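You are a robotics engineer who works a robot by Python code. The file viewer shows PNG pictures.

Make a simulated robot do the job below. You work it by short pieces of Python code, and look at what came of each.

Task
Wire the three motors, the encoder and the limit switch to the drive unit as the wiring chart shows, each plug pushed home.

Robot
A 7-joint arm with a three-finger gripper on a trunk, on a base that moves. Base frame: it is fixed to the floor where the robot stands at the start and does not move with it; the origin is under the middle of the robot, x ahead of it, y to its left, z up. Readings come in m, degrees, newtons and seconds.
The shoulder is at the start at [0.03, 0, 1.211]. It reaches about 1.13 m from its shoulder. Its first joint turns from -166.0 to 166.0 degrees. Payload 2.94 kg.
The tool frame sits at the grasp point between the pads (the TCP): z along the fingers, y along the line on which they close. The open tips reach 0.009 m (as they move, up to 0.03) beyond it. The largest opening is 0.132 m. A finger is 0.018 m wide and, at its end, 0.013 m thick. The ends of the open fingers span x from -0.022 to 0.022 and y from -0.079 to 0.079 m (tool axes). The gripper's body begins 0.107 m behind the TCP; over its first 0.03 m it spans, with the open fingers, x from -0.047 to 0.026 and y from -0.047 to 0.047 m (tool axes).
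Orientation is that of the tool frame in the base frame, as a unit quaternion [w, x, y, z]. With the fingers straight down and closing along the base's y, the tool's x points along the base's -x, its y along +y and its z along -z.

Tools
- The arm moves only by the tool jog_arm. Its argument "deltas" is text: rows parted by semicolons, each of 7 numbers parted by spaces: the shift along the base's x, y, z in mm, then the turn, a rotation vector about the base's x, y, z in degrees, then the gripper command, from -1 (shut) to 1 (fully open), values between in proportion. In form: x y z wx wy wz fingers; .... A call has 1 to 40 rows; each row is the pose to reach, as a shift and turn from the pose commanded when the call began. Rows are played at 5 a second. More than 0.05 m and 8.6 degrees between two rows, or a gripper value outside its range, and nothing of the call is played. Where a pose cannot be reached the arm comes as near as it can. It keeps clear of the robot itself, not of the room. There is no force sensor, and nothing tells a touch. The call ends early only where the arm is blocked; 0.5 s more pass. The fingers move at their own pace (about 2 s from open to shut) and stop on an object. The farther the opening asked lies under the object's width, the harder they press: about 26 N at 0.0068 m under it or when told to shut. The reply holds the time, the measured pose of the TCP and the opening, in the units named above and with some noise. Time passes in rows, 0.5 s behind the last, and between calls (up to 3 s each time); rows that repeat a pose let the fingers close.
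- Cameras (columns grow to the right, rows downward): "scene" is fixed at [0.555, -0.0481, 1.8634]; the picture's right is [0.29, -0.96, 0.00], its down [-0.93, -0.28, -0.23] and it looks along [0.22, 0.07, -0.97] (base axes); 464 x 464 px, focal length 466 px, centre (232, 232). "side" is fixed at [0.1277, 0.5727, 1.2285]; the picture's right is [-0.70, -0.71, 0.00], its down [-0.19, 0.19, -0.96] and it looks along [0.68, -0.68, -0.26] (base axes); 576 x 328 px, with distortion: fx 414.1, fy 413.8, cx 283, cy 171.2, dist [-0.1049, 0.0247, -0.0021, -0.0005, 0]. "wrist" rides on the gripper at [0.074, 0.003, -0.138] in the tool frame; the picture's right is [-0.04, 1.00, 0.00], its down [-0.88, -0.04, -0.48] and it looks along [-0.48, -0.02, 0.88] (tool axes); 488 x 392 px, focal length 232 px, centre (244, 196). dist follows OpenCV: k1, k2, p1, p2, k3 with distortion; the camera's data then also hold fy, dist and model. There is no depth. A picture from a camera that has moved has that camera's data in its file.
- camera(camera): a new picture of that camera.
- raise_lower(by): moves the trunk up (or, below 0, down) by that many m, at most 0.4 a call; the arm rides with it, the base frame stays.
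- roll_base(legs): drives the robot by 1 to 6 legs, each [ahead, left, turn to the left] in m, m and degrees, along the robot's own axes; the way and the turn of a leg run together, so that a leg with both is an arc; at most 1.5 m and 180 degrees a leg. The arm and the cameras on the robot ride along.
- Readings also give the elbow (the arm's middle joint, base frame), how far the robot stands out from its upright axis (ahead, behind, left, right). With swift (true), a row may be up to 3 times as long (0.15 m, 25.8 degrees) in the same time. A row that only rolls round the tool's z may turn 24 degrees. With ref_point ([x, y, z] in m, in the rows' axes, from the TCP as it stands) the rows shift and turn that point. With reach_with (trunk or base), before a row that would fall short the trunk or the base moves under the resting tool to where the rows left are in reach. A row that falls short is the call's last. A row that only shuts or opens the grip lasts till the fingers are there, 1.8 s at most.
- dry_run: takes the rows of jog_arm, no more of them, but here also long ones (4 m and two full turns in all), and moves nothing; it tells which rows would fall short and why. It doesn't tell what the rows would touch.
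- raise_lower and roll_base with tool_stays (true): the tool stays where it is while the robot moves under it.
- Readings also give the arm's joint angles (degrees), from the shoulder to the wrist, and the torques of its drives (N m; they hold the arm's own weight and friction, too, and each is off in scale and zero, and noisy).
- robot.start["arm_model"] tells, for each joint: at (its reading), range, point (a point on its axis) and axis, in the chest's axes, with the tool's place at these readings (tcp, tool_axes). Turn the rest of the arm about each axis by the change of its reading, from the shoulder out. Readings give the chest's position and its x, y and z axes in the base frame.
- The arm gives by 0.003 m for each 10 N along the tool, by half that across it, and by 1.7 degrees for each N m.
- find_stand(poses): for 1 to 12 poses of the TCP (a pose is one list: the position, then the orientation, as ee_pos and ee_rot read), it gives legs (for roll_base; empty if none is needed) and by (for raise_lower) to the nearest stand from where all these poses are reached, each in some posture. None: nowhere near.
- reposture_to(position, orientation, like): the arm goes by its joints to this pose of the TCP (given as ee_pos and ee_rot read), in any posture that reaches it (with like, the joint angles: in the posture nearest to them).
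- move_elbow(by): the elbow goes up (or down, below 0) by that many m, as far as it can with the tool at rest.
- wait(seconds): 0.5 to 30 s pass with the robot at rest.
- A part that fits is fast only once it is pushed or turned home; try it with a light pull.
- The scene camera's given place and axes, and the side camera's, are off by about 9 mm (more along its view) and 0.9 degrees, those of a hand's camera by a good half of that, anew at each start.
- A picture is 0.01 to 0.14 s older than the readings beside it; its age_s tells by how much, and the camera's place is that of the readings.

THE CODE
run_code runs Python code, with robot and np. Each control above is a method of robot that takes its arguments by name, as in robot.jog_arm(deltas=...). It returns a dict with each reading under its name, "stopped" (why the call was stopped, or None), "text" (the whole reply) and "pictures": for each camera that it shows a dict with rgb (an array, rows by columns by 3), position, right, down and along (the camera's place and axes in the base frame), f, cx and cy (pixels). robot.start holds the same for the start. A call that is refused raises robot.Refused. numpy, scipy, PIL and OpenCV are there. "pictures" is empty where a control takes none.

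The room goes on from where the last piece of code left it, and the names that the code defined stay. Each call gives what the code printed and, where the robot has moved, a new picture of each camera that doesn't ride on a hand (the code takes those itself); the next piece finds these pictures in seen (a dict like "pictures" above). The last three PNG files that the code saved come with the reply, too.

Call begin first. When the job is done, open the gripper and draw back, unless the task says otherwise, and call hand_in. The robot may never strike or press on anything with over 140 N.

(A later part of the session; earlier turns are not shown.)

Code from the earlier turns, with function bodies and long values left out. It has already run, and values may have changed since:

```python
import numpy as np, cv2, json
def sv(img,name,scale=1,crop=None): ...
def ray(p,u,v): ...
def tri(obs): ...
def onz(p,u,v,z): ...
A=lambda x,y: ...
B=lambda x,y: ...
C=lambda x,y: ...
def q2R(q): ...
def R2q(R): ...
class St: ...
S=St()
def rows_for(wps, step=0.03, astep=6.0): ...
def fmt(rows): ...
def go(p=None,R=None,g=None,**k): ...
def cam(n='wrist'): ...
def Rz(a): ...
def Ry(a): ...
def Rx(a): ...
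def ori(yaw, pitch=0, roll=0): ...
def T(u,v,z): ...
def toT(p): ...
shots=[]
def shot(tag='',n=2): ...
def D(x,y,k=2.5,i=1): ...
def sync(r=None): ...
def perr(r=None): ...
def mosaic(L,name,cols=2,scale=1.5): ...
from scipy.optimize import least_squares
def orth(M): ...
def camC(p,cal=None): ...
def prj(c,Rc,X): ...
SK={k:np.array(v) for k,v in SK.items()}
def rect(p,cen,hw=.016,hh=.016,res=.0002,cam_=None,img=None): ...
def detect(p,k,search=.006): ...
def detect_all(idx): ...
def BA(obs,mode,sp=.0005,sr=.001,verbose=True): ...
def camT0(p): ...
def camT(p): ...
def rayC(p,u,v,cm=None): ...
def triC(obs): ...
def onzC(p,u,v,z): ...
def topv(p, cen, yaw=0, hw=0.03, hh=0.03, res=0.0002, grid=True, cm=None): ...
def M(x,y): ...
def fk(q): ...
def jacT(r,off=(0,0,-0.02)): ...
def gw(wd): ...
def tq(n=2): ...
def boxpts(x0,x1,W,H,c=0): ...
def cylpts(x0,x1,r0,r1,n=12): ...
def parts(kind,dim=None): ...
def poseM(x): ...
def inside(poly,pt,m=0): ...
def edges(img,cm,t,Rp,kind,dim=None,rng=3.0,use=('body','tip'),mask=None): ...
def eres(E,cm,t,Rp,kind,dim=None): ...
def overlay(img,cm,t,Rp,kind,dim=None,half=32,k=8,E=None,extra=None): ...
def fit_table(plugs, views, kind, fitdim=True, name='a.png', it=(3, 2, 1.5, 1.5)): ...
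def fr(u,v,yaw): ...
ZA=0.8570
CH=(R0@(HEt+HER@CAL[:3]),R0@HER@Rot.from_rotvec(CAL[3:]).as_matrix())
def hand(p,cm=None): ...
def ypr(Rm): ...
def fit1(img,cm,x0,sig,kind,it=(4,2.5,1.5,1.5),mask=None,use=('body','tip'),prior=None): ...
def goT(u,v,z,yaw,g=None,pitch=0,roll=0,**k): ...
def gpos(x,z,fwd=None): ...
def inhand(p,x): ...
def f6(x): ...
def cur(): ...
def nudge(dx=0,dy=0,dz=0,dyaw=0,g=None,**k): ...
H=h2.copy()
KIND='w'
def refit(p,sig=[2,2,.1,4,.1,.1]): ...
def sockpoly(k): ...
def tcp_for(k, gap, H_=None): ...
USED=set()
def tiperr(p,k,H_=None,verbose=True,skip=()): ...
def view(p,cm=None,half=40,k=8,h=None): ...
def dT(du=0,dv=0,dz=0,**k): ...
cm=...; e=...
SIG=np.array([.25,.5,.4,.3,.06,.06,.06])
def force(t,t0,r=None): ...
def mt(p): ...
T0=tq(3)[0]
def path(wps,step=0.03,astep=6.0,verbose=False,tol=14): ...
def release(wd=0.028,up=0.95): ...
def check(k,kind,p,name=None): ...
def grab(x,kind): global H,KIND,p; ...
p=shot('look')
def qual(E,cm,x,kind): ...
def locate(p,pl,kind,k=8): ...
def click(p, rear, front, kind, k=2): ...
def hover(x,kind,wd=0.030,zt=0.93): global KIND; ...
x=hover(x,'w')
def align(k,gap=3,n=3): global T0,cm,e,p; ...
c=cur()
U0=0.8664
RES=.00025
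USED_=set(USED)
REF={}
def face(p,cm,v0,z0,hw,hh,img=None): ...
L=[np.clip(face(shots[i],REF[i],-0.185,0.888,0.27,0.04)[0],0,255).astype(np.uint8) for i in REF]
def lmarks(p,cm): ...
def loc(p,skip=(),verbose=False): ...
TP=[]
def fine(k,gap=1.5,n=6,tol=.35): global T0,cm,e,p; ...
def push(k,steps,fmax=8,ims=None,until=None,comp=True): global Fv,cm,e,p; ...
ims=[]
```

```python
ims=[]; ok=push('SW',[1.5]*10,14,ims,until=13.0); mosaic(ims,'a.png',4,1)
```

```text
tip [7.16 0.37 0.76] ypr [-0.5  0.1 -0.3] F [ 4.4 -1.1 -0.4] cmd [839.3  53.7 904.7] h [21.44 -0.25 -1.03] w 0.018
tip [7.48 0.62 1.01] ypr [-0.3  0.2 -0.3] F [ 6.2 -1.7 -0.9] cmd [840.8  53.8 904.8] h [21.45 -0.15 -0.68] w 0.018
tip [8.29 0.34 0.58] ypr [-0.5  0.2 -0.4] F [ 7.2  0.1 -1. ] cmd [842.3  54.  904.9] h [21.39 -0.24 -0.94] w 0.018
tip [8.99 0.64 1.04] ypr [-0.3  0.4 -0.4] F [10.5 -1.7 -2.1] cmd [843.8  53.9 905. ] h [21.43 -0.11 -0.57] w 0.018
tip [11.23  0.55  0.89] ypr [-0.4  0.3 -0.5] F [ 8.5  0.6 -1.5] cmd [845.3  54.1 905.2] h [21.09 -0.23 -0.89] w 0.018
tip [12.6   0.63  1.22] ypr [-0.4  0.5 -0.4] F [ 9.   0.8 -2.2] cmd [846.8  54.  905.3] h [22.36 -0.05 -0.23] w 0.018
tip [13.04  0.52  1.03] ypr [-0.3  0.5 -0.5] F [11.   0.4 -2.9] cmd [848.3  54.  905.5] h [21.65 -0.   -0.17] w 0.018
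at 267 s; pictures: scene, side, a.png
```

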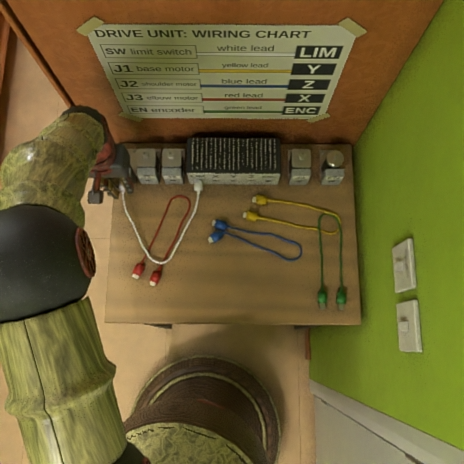

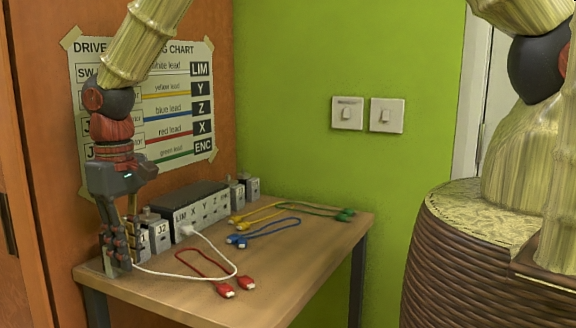

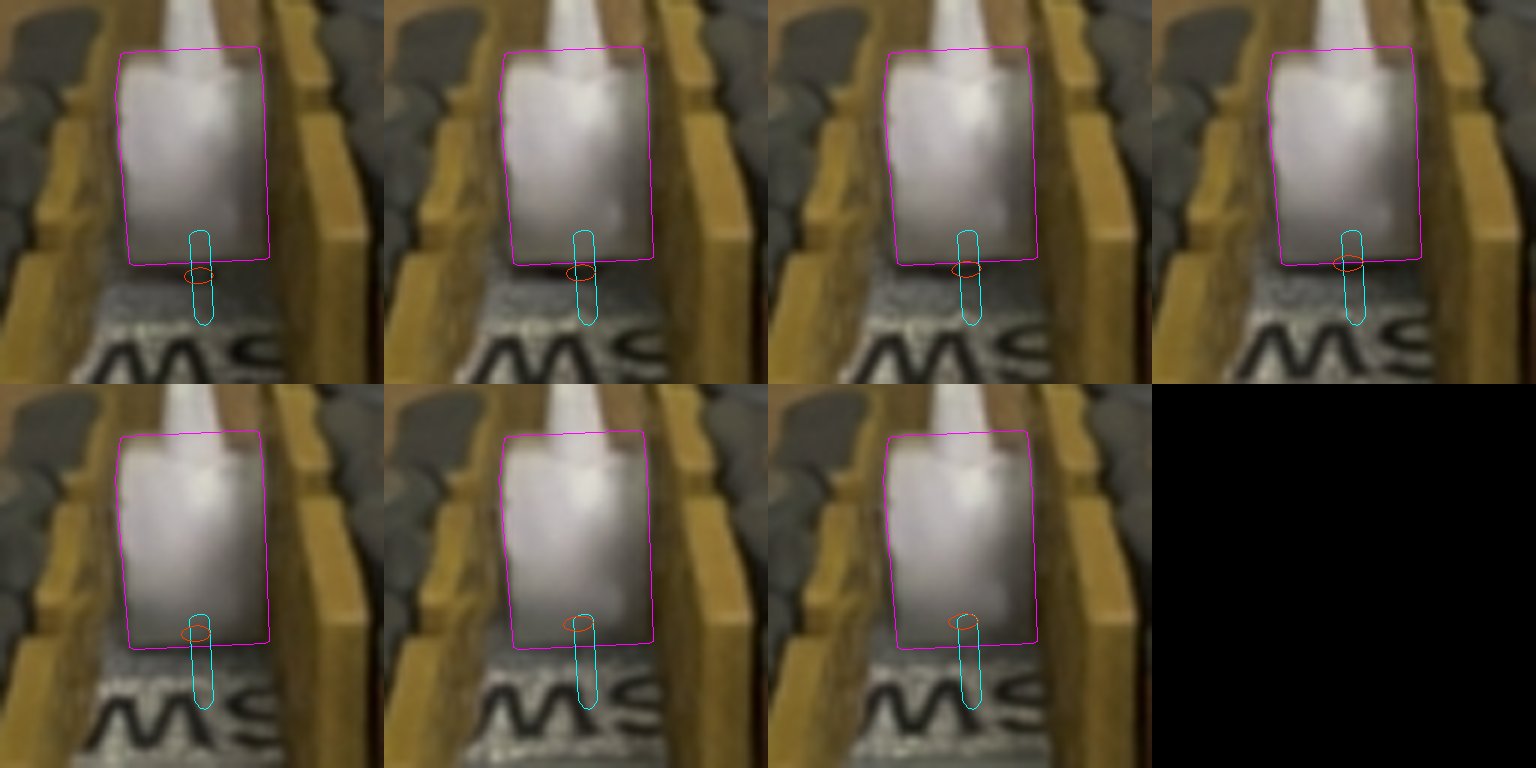

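```python
def regrip(k,back=2.5,unload=4):
    global H,T0,p
    dT(-unload,0,0,step=.002); go(g=gw(0.025)); robot.wait(seconds=0.5); dT(-back,0,0,step=.002); T0=tq(3)[0]
    p=shot('rg'); im=check(k,KIND,p)
    go(g=gw(0.008)); robot.wait(seconds=0.5)
    p=shot('rg'); cm,ob=loc(p); th,Rh=hand(p,cm); h0=Rh.T@(SK[k]-th); H=np.concatenate([h0,ypr(Rh.T)]); h,E=refit(p); print('regrip',f6(H),f6(h),force(mt(p),T0).round(1)); H[0]=h[0]
    return im
def pulltest(k,fp=-3.5,ims=None):
    global Fv
    for i in range(12):
        st=-min(4,max(1,(Fv[0]-fp)/4.0)); push(k,[st],40,ims,comp=False)
        if Fv[0]<fp+0.5: break
    d=e[0]; push(k,[2.8],40,ims,comp=False); return d
im=regrip('SW'); ims=[]; push('SW',[2]+[1.5]*8,15,ims); pulltest('SW',ims=ims); mosaic(ims,'a.png',5,0.8); sv(im,'b.png')
```

```text
SW body front - socket [-0.19  0.39  0.01] [-0.3  0.  -0. ]
regrip [ 24.77  -0.45 -25.78   0.87  -0.13  -0.27] [ 24.86  -0.05 -25.79  -0.1   -0.13  -0.26] [-0.5 -0.1  0.4]
tip [14.19  0.01 -0.08] ypr [-0.1  0.3 -0. ] F [ 5.1  1.4 -1.1] cmd [843.8  54.  905.5] h [24.76 -0.06 -0.04] w 0.018
tip [14.35 -0.05 -0.29] ypr [ 0.1  0.5 -0. ] F [ 7.7 -1.  -1.7] cmd [845.3  53.9 905.6] h [24.78 -0.01  0.11] w 0.018
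tip [14.41  0.04 -0.2 ] ypr [ 0.   0.8 -0.1] F [11.4  0.6 -3.4] cmd [846.8  53.9 905.8] h [24.71 -0.04  0.04] w 0.018
tip [14.45  0.06 -0.41] ypr [ 0.1  0.9 -0.1] F [13.7  0.8 -4.4] cmd [848.3  53.9 906.2] h [24.76 -0.02  0.1 ] w 0.018
tip [14.57  0.08 -0.65] ypr [ 0.2  1.2 -0.1] F [17.2  0.1 -3.9] cmd [849.8  53.8 906.6] h [24.94  0.04  0.34] w 0.018
tip [14.43  0.18 -0.51] ypr [ 0.2  0.9 -0.2] F [ 9.3  0.8 -0.9] cmd [845.8  53.8 906.6] h [24.71 -0.09 -0.13] w 0.018
tip [14.5   0.16 -0.22] ypr [-0.   0.3 -0. ] F [0.9 2.2 3.3] cmd [842.6  53.8 906.6] h [24.75 -0.04  0.04] w 0.018
tip [14.42  0.14 -0.24] ypr [-0.1  0.2 -0.1] F [-1.8  2.7  3.7] cmd [841.5  53.8 906.6] h [24.81 -0.01  0.12] w 0.018
tip [14.24  0.24 -0.03] ypr [-0.   0.1 -0. ] F [-4.4  2.7  4.1] cmd [840.5  53.8 906.6] h [24.94 -0.16 -0.29] w 0.018
tip [14.29  0.18 -0.22] ypr [-0.   0.3 -0.2] F [2.1 2.5 2.6] cmd [843.3  53.8 906.6] h [24.79 -0.09 -0.1 ] w 0.018
at 290 s; pictures: scene, side, a.png, b.png
```

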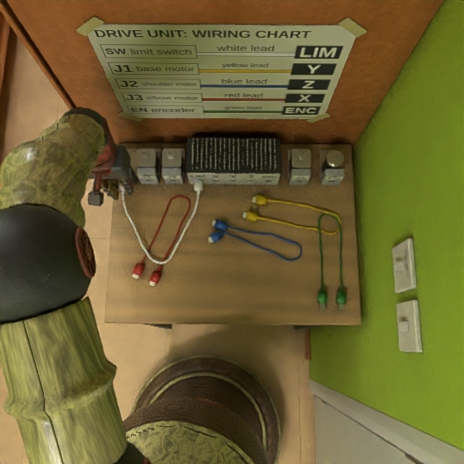

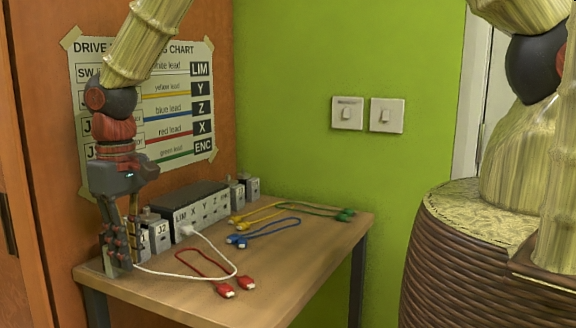

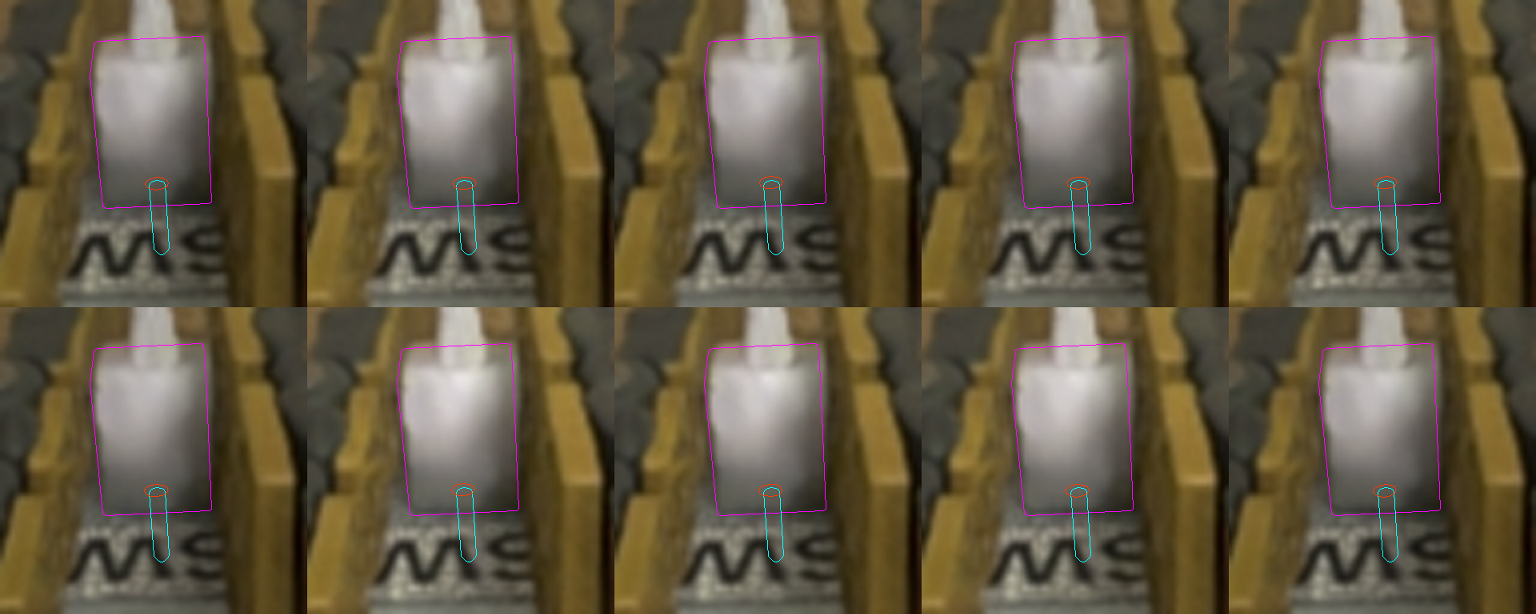

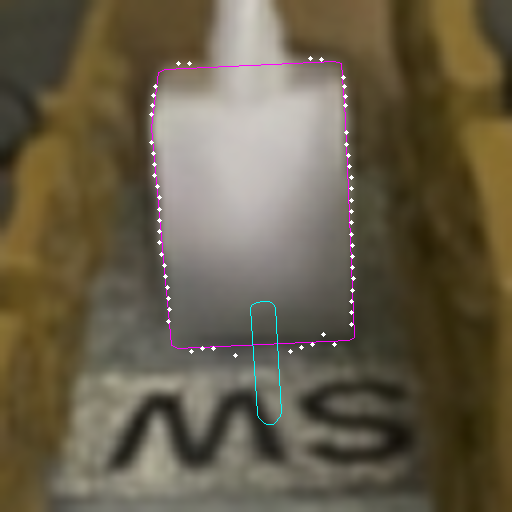

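```python
def force(t,t0,r=None):
    J=jacT(r or S.last,(0.035,0,-0.023))
    Fv=np.linalg.lstsq(J/SIG[:,None],(np.array(t)-t0)/SIG,rcond=None)[0]
    return Fv+[0,0,0.3*Fv[0]]
dT(0,-0.3,-0.6); release(); USED.add('SW')
goT(0.855,0.03,0.965,0,1.0); p=shot('chk'); im=check('SW','w',p); im2=check('LIM','w',p); mosaic([im,im2],'b.png',2,1)
goT(0.72,-0.02,0.95,0); p=shot('look'); sv(p,'a.png',2)
goT(0.66,-0.02,0.935,155); p=shot('look'); sv(p,'c.png',2)
```

```text
SW body front - socket [0.58 0.55 0.  ] [ 0.4  0.  -0. ]
LIM body front - socket [0.9  0.03 0.01] [ 1.3  0.  -0. ]
at 307 s; pictures: scene, side, b.png, a.png, c.png
```

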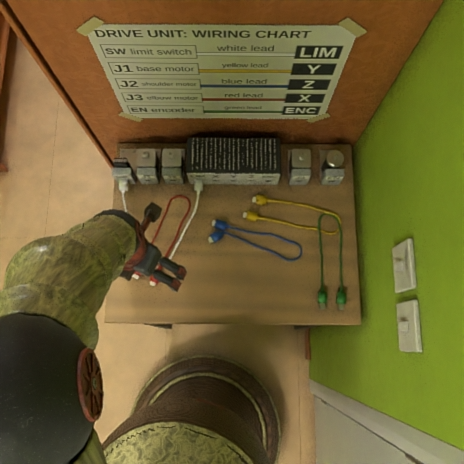

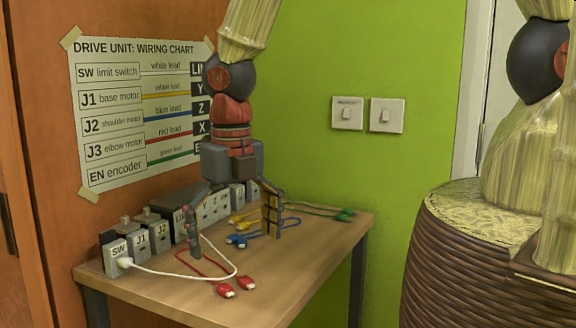

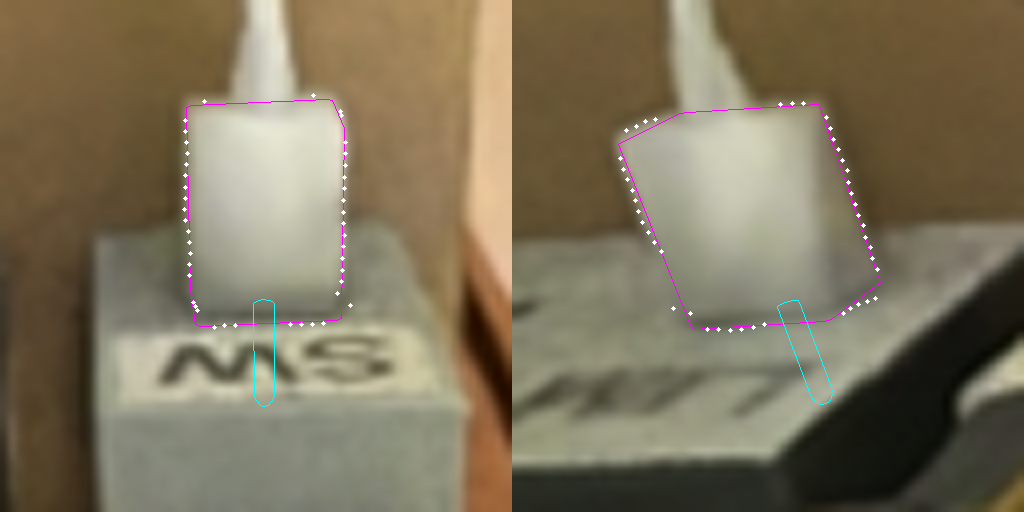

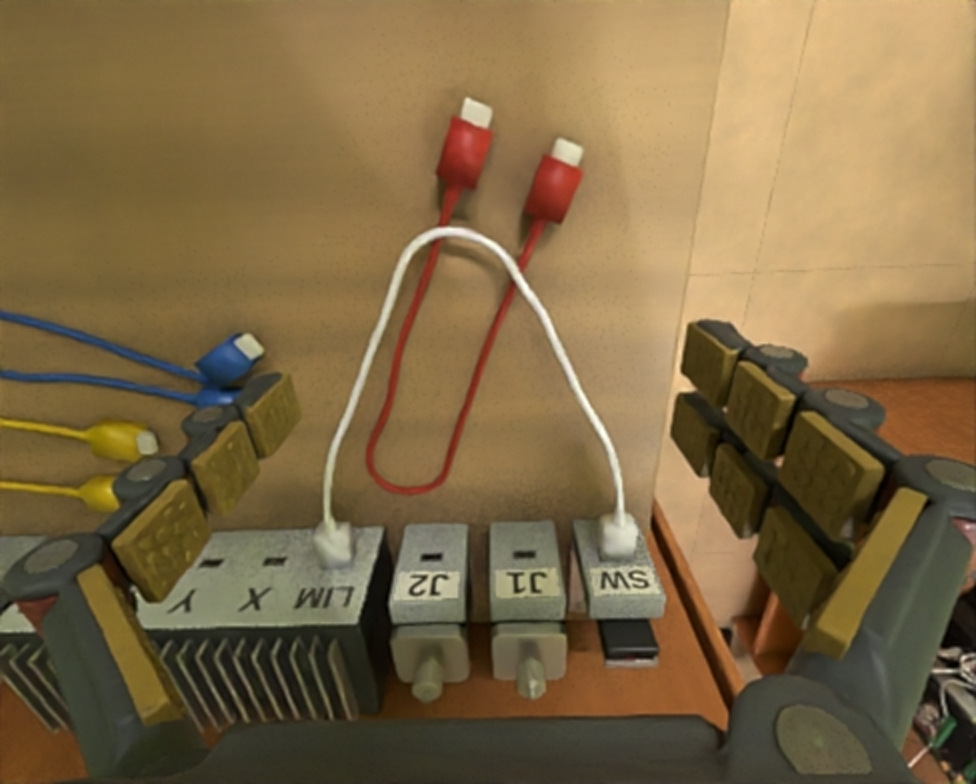

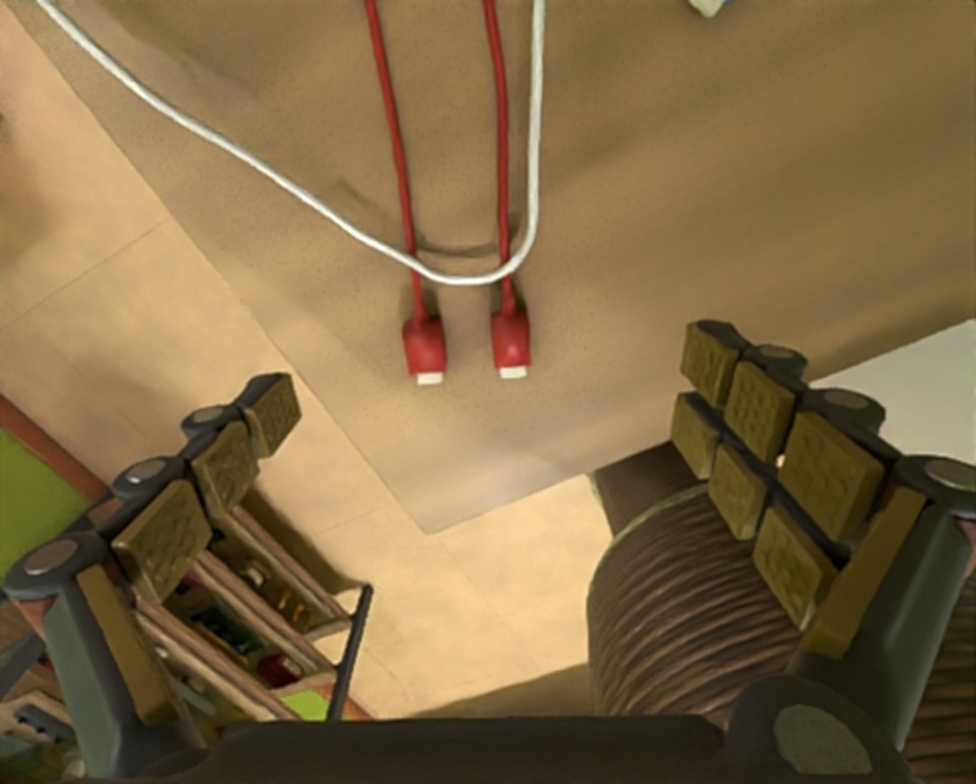

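```python
goT(0.74,-0.14,0.95,100); goT(0.745,-0.13,0.93,100); p=shot('look'); sv(p,'a.png',2)
sv(topv(p,[0.755,-0.16,0.864],100,.05,.05,.000125,True),'b.png')
```

```text
at 312 s; pictures: scene, side, a.png, b.png
```

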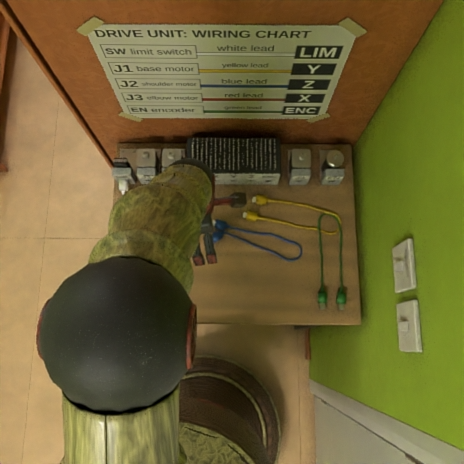

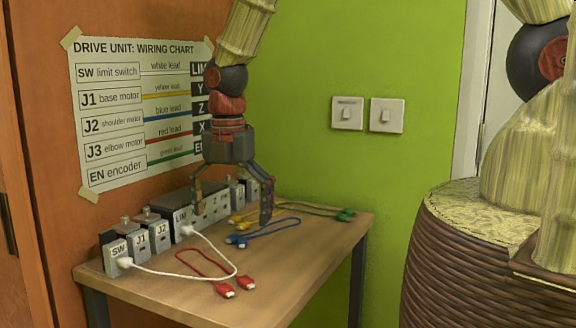

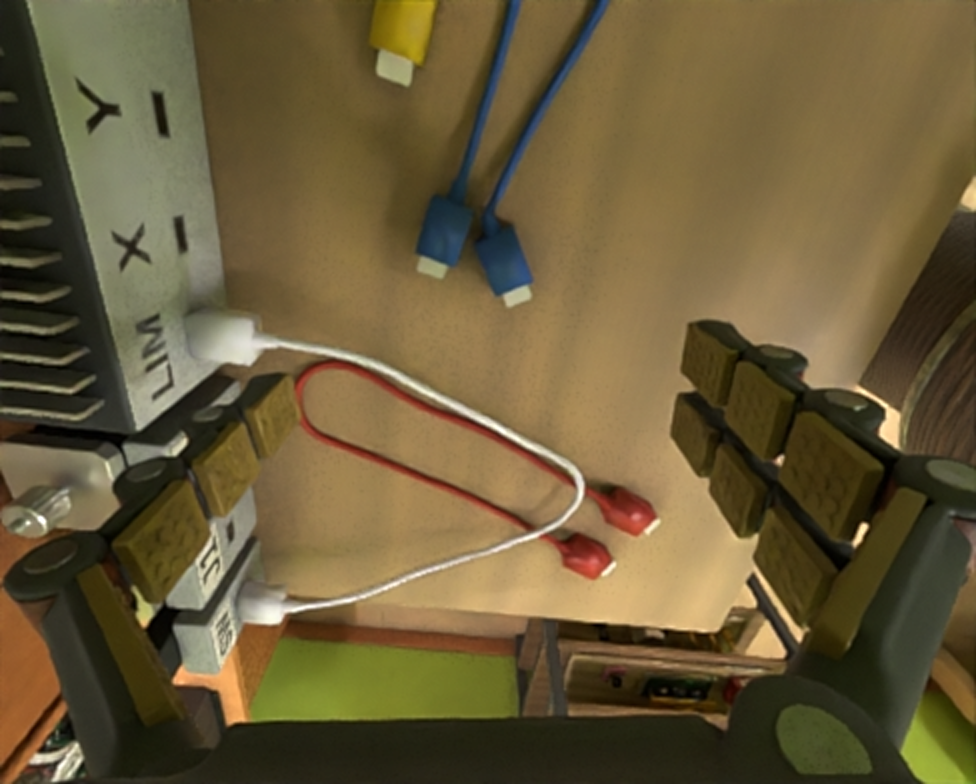

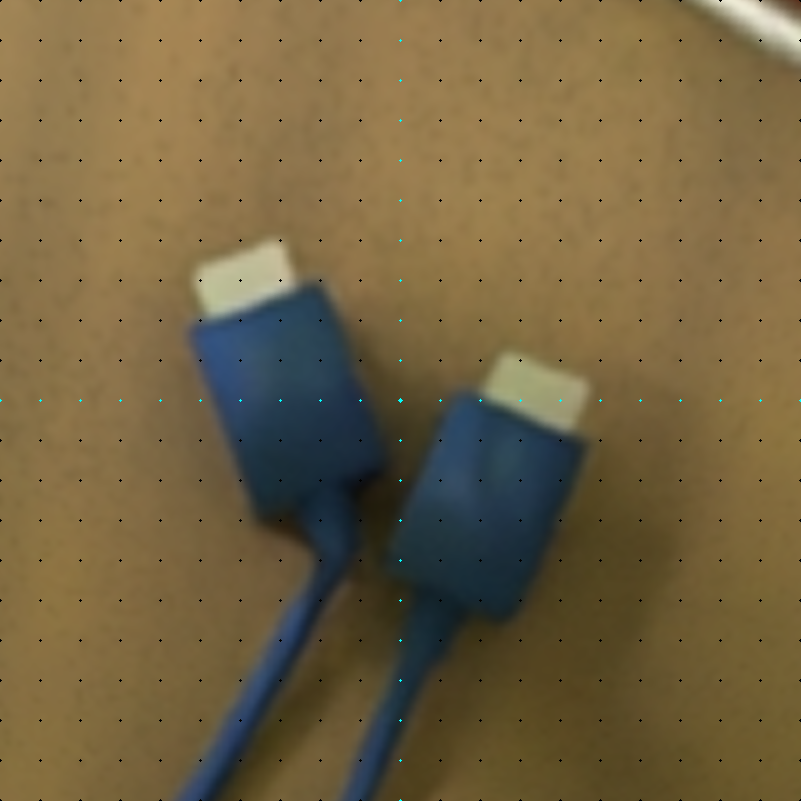

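```python
xB2,im=click(p,(453,203),(435,260),'m'); x,im=click(p,(494,231),(513,288),'m')
FWD=0.003
x=hover(x,'m',wd=0.027)
```

```text
click [ 770.78 -159.17  857.     76.12   -0.     -0.  ] (71, 0.97)
click [ 735.07 -151.26  857.    120.04   -0.      0.  ] (67, 0.99)
hover0 [ 735.09 -151.44  857.    119.07   -0.      0.  ] (65, 1.0)
hover [ 735.46 -152.44  857.    119.66    0.      0.  ] [  2.61  -0.74 -45.15   0.66  -0.06  -0.41] (74, 0.92) 0.0264
at 316 s; pictures: scene, side, a.png, b.png
```

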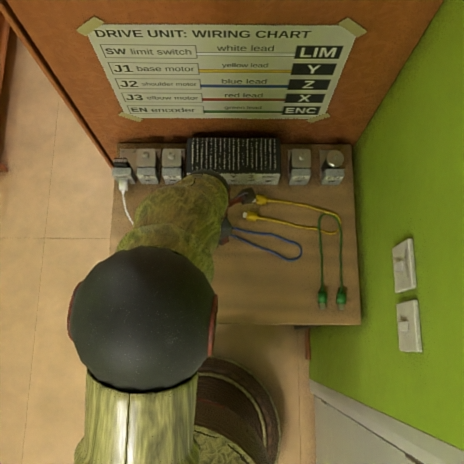

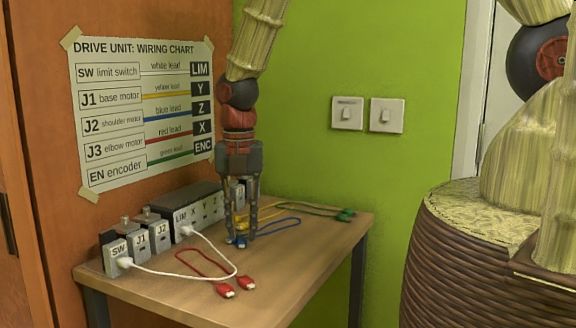

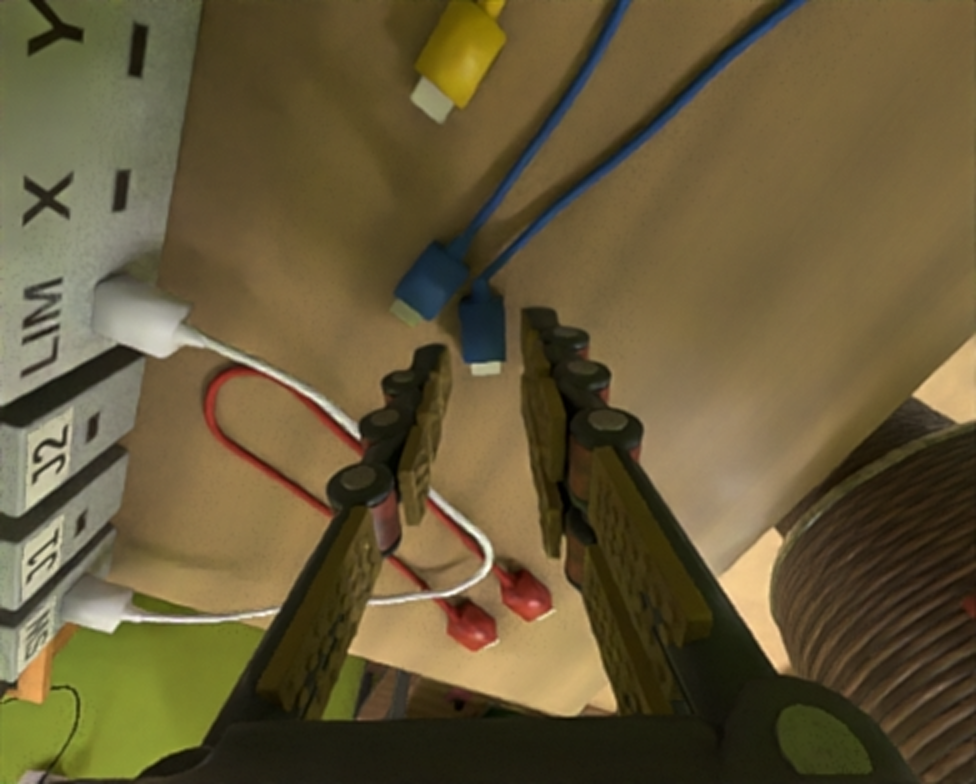

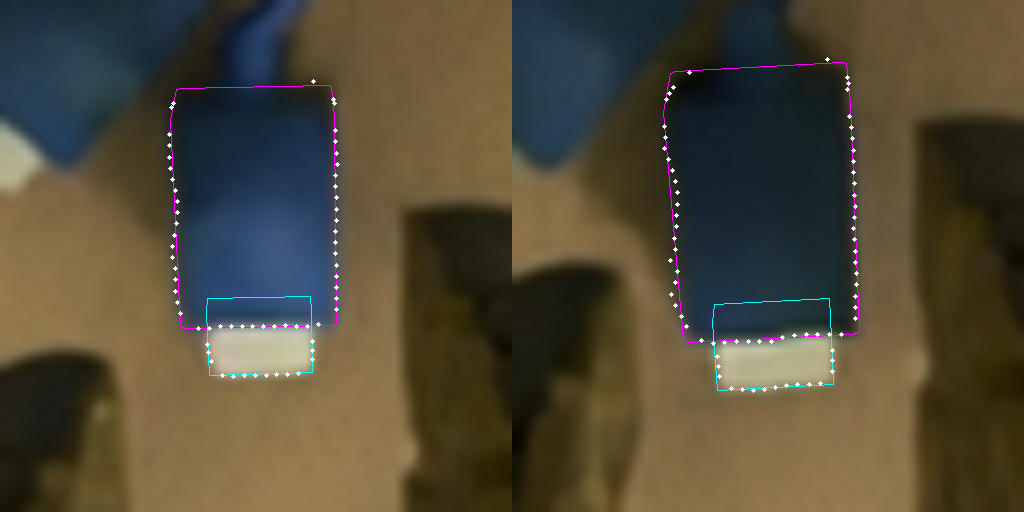

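```python
def carry(u,v,z,yaw,step=.012,astep=5):
    # put the plug's front centre at (u,v,z) with heading yaw
    hy=yaw-H[3]; t=np.array([u,v,z])-Rz(hy)@H[:3]; return goT(*t,hy,step=step,astep=astep)
def place(u,v,yaw,wd=0.028):
    carry(u,v,ZA+0.012,yaw); carry(u,v,ZA+0.004,yaw,step=.004); carry(u,v,ZA+0.0005,yaw,step=.002)
    go(g=gw(0.021)); go(g=gw(wd)); robot.wait(seconds=0.5); nudge(dz=25,step=.008); nudge(dz=25,step=.012)
grab(x,'m'); assert abs(S.last['gripper_width']-0.018)<0.001
place(0.625,-0.185,90)
goT(0.72,-0.19,0.94,80,gw(0.08)); p=shot('look'); sv(p,'a.png',2)
```

```text
down [ 735.11 -152.88  857.    119.88    0.      0.  ] [  5.12  -1.27 -24.5    0.26  -0.37  -0.05] F [-0.4 -0.1  0. ]
down [ 734.61 -152.18  857.    119.74   -0.      0.  ] [  3.17   0.23 -23.26   0.21  -0.24  -0.12] F [-0.2  0.5 -0.2]
closed [  2.68   0.02 -23.26  -0.29  -0.24  -0.12] z from this view -0.024 0.0177
lift [  2.9    0.1  -23.62   0.09  -0.24  -0.11] 0.0177
H [  2.79   0.06 -23.61  -0.1   -0.24  -0.12]
at 338 s; pictures: scene, side, b.png, a.png
```

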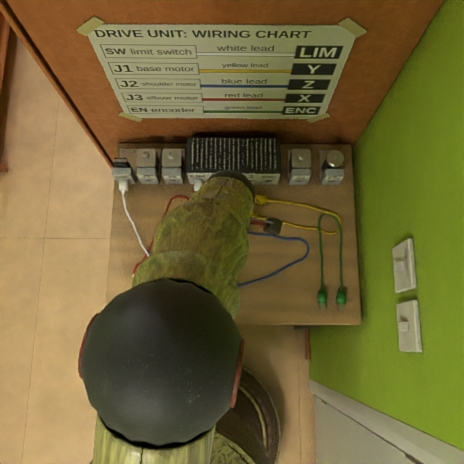

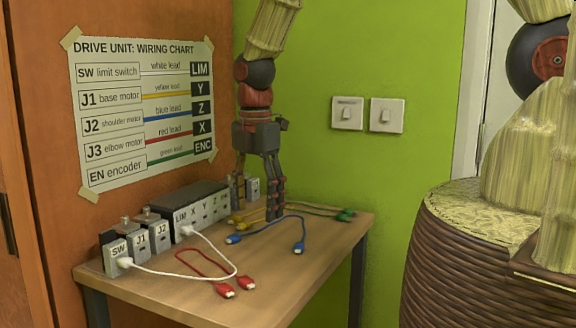

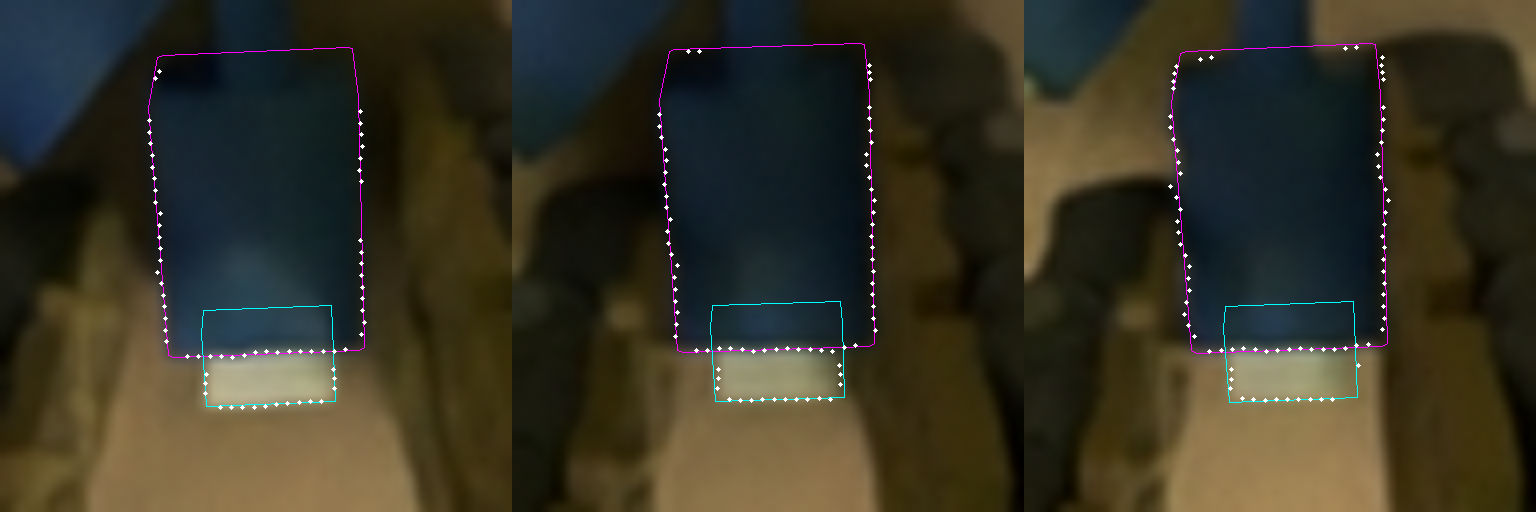

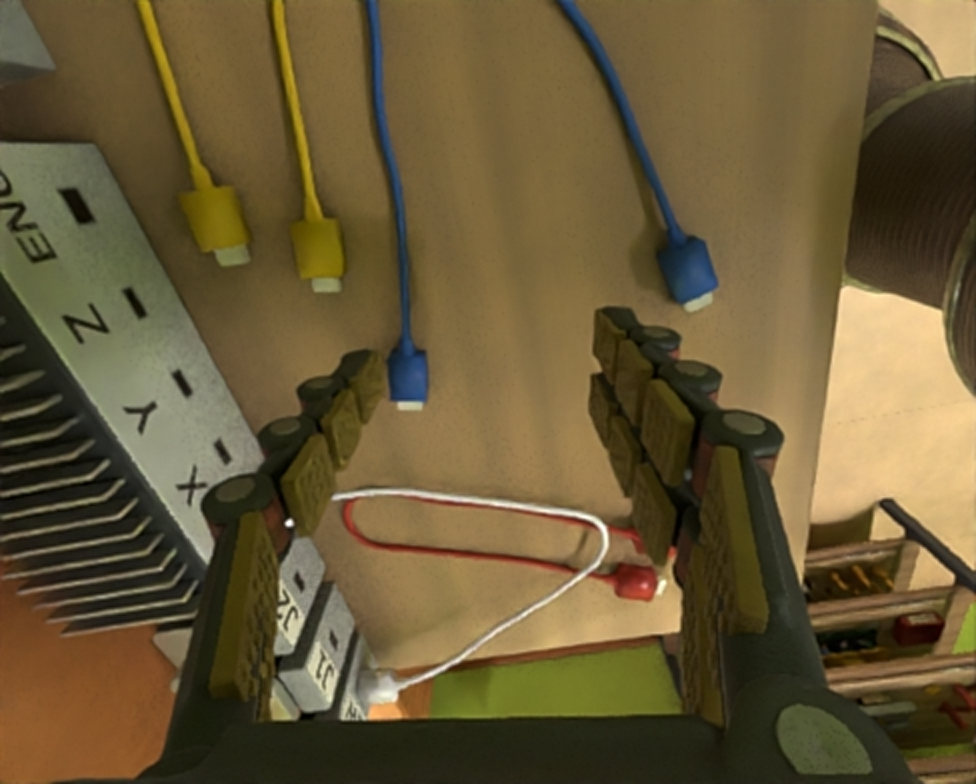

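```python
x,im=click(p,(408,352),(410,401),'m')
FWD=0.016
x=hover(x,'m'); assert S.q[1]>0.8
grab(x,'m'); assert abs(S.last['gripper_width']-0.018)<0.001
place(0.672,-0.185,95)
goT(0.775,-0.24,0.94,80,gw(0.06)); p=shot('look'); sv(p,'a.png',2)
```

```text
click [ 770.35 -159.69  857.     76.83    0.      0.  ] (55, 0.95)
hover0 [ 770.23 -159.71  857.     75.59    0.      0.  ] (62, 1.0)
hover [ 769.55 -160.28  857.     75.8    -0.      0.  ] [ 17.64   0.75 -45.53   0.2   -0.37  -0.35] (69, 0.97) 0.0294
down [ 769.78 -159.81  857.     75.47   -0.     -0.  ] [ 18.39  -0.52 -23.55  -0.13  -0.44  -0.37] F [-0.  -0.  -0.3]
down [ 770.52 -159.44  857.     75.92   -0.     -0.  ] [ 15.95   0.72 -23.64   0.35  -0.37  -0.35] F [-0.1 -0.  -0.1]
closed [ 15.71  -0.15 -23.64  -0.58  -0.36  -0.35] z from this view -0.0238 0.018
lift [ 15.86  -0.1  -23.74  -0.32  -0.36  -0.35] 0.018
H [ 15.79  -0.12 -23.73  -0.45  -0.36  -0.35]
at 364 s; pictures: scene, side, b.png, a.png
```

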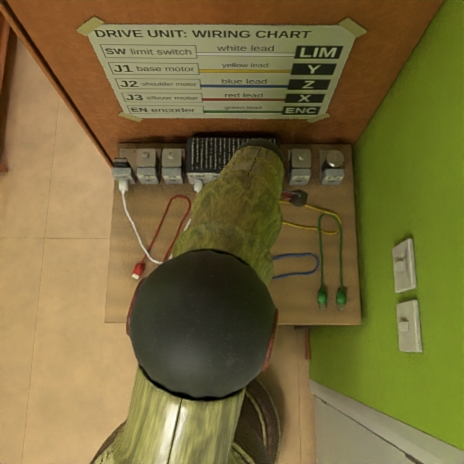

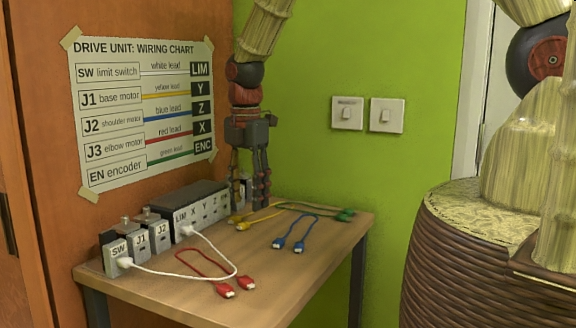

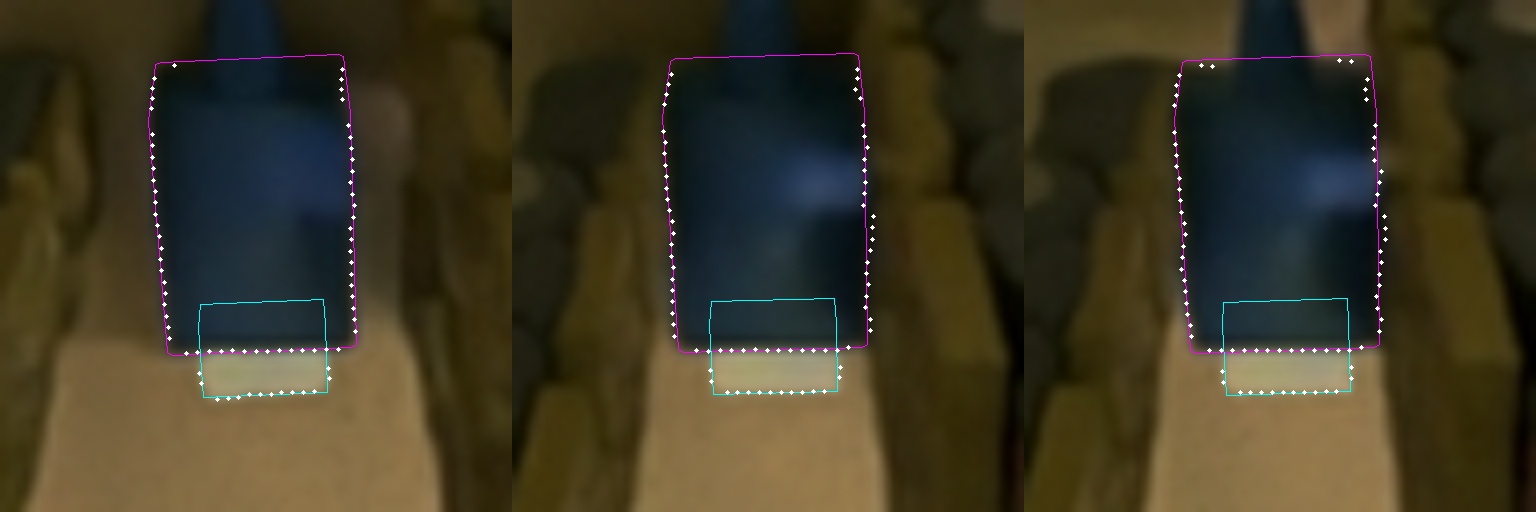

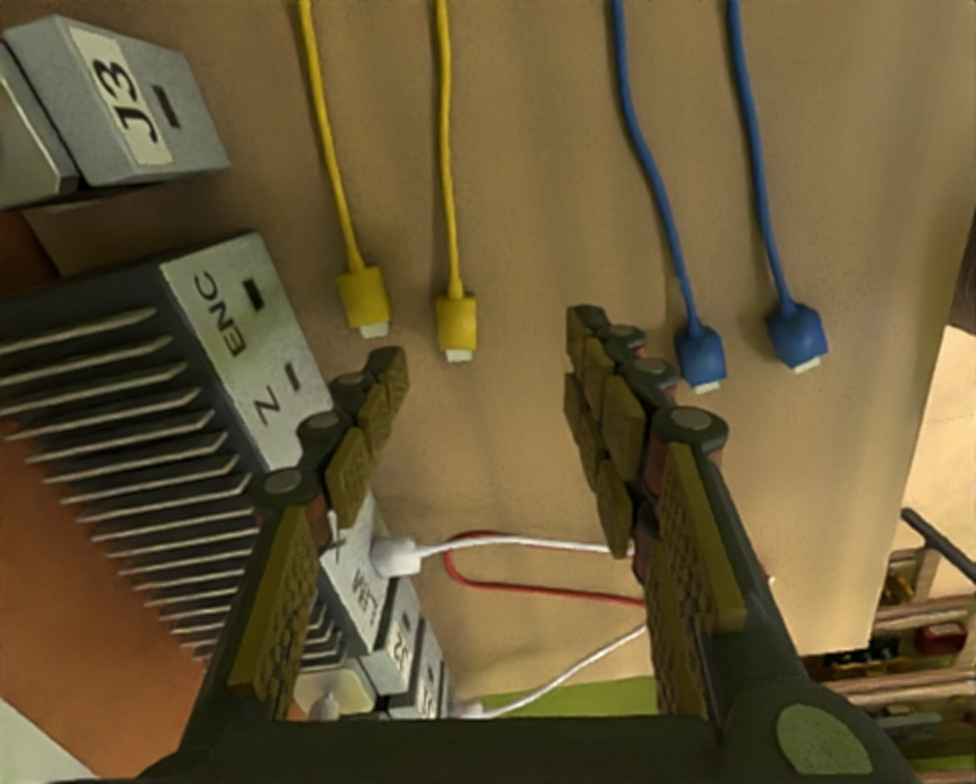

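```python
def onx(px,py,xh):
    o,d=rayC(None,px/2-.25,py/2-.25,CH); return (o+d*(xh-o[0])/d[0])*1000
print('thumb knuckles outer at 30 mm',onx(319,490,-.009),onx(353,425,-.009),onx(376,382,-.009),onx(409,355,-.009),onx(203,748,-.009))
x,im=click(p,(456,299),(458,348),'m'); xY2,im=click(p,(362,272),(372,322),'m')
x=hover(x,'m',wd=0.028,zt=0.94); assert S.q[1]>0.6
```

```text
thumb knuckles outer at 30 mm [ -9.     -35.7588  53.7935] [ -9.     -35.3465  26.6181] [ -9.     -34.7805   0.4409] [ -9.     -27.3786 -20.8442] [ -9.     -34.0474 103.8545]
click [ 789.95 -230.03  857.     78.64   -0.     -0.  ] (60, 0.98)
click [ 828.29 -251.33  856.99   87.76   -0.     -0.  ] (64, 0.66)
hover0 [ 790.22 -229.4   857.     78.61   -0.      0.  ] (56, 0.96)
hover [ 790.29 -230.25  857.     78.05   -0.     -0.  ] [ 15.99  -0.63 -44.75  -0.69  -0.22  -0.22] (67, 0.9) 0.0279
at 368 s; pictures: scene, side, a.png, b.png
```

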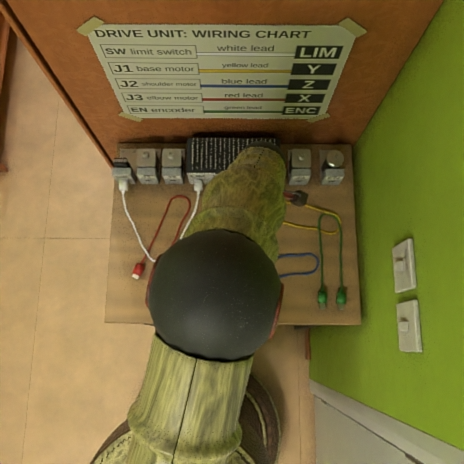

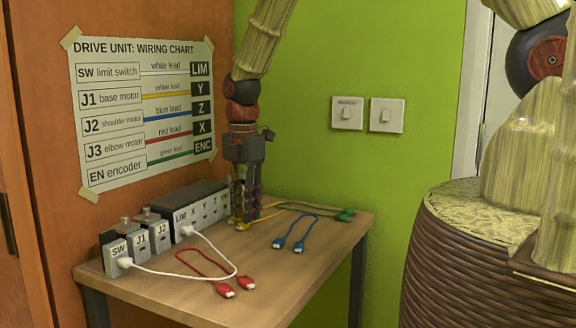

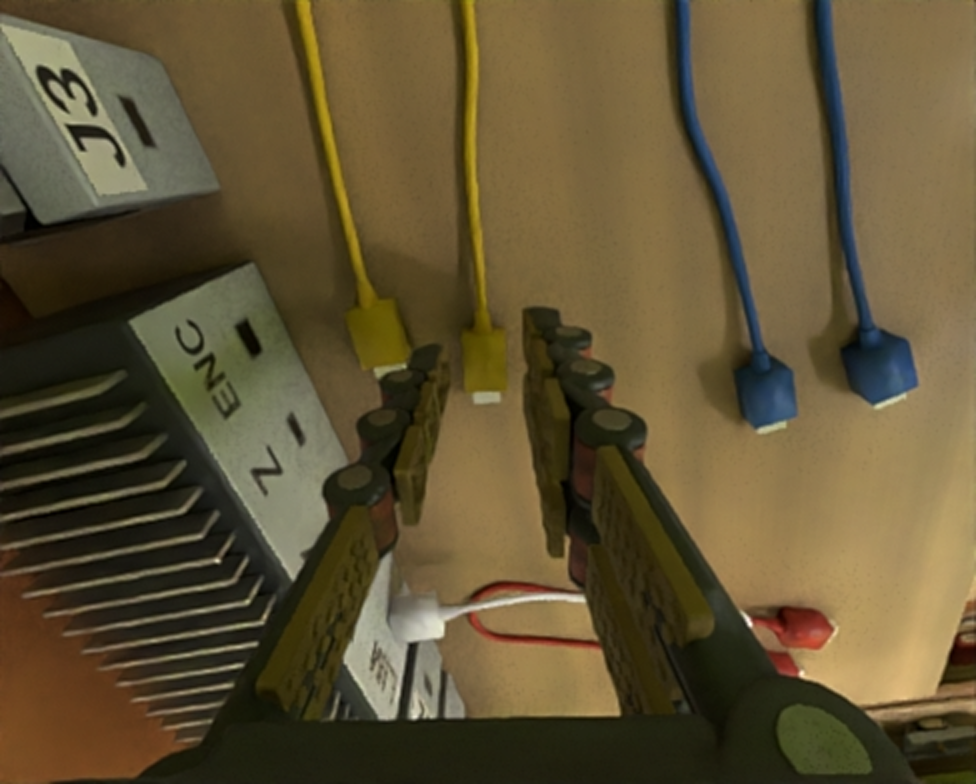

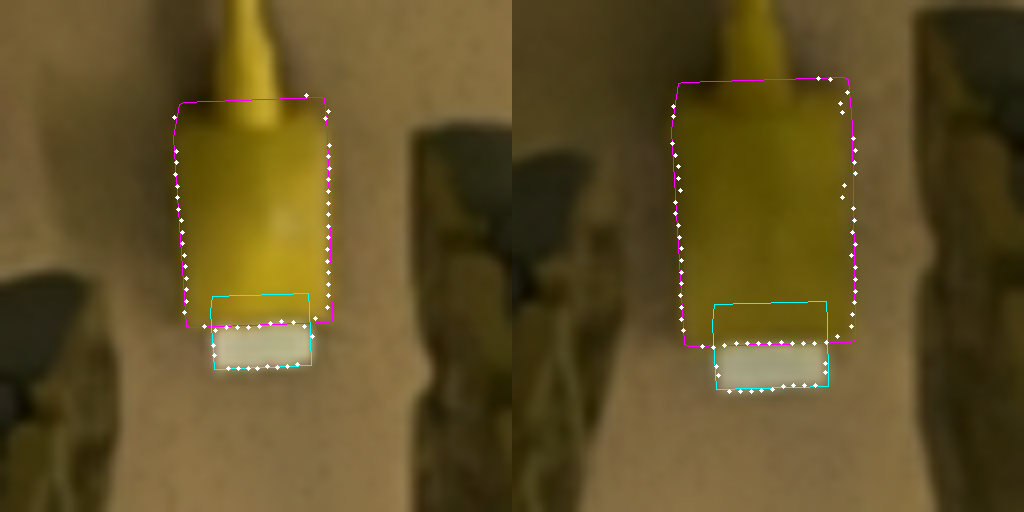

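```python
grab(x,'m'); assert abs(S.last['gripper_width']-0.018)<0.001
carry(0.76,-0.19,ZA+0.012,80)
place(0.732,-0.15,88)
goT(0.79,-0.25,0.95,85,gw(0.05)); p=shot('look'); sv(p,'a.png',2)
```

```text
down [ 790.07 -230.1   857.     79.88   -0.     -0.  ] [ 16.89   0.21 -24.34   1.61  -0.3   -0.32] F [ 0.1  0.3 -0.2]
down [ 790.22 -229.57  857.     78.79    0.     -0.  ] [ 16.32  -0.39 -24.55  -0.9   -0.37  -0.39] F [ 0.1  0.1 -0.1]
closed [ 16.13  -0.15 -24.55   0.13  -0.37  -0.39] z from this view -0.024 0.018
lift [ 15.98  -0.19 -24.25  -0.07  -0.36  -0.39] 0.018
H [ 16.05  -0.17 -24.26   0.03  -0.37  -0.39]
at 389 s; pictures: scene, side, b.png, a.png
```

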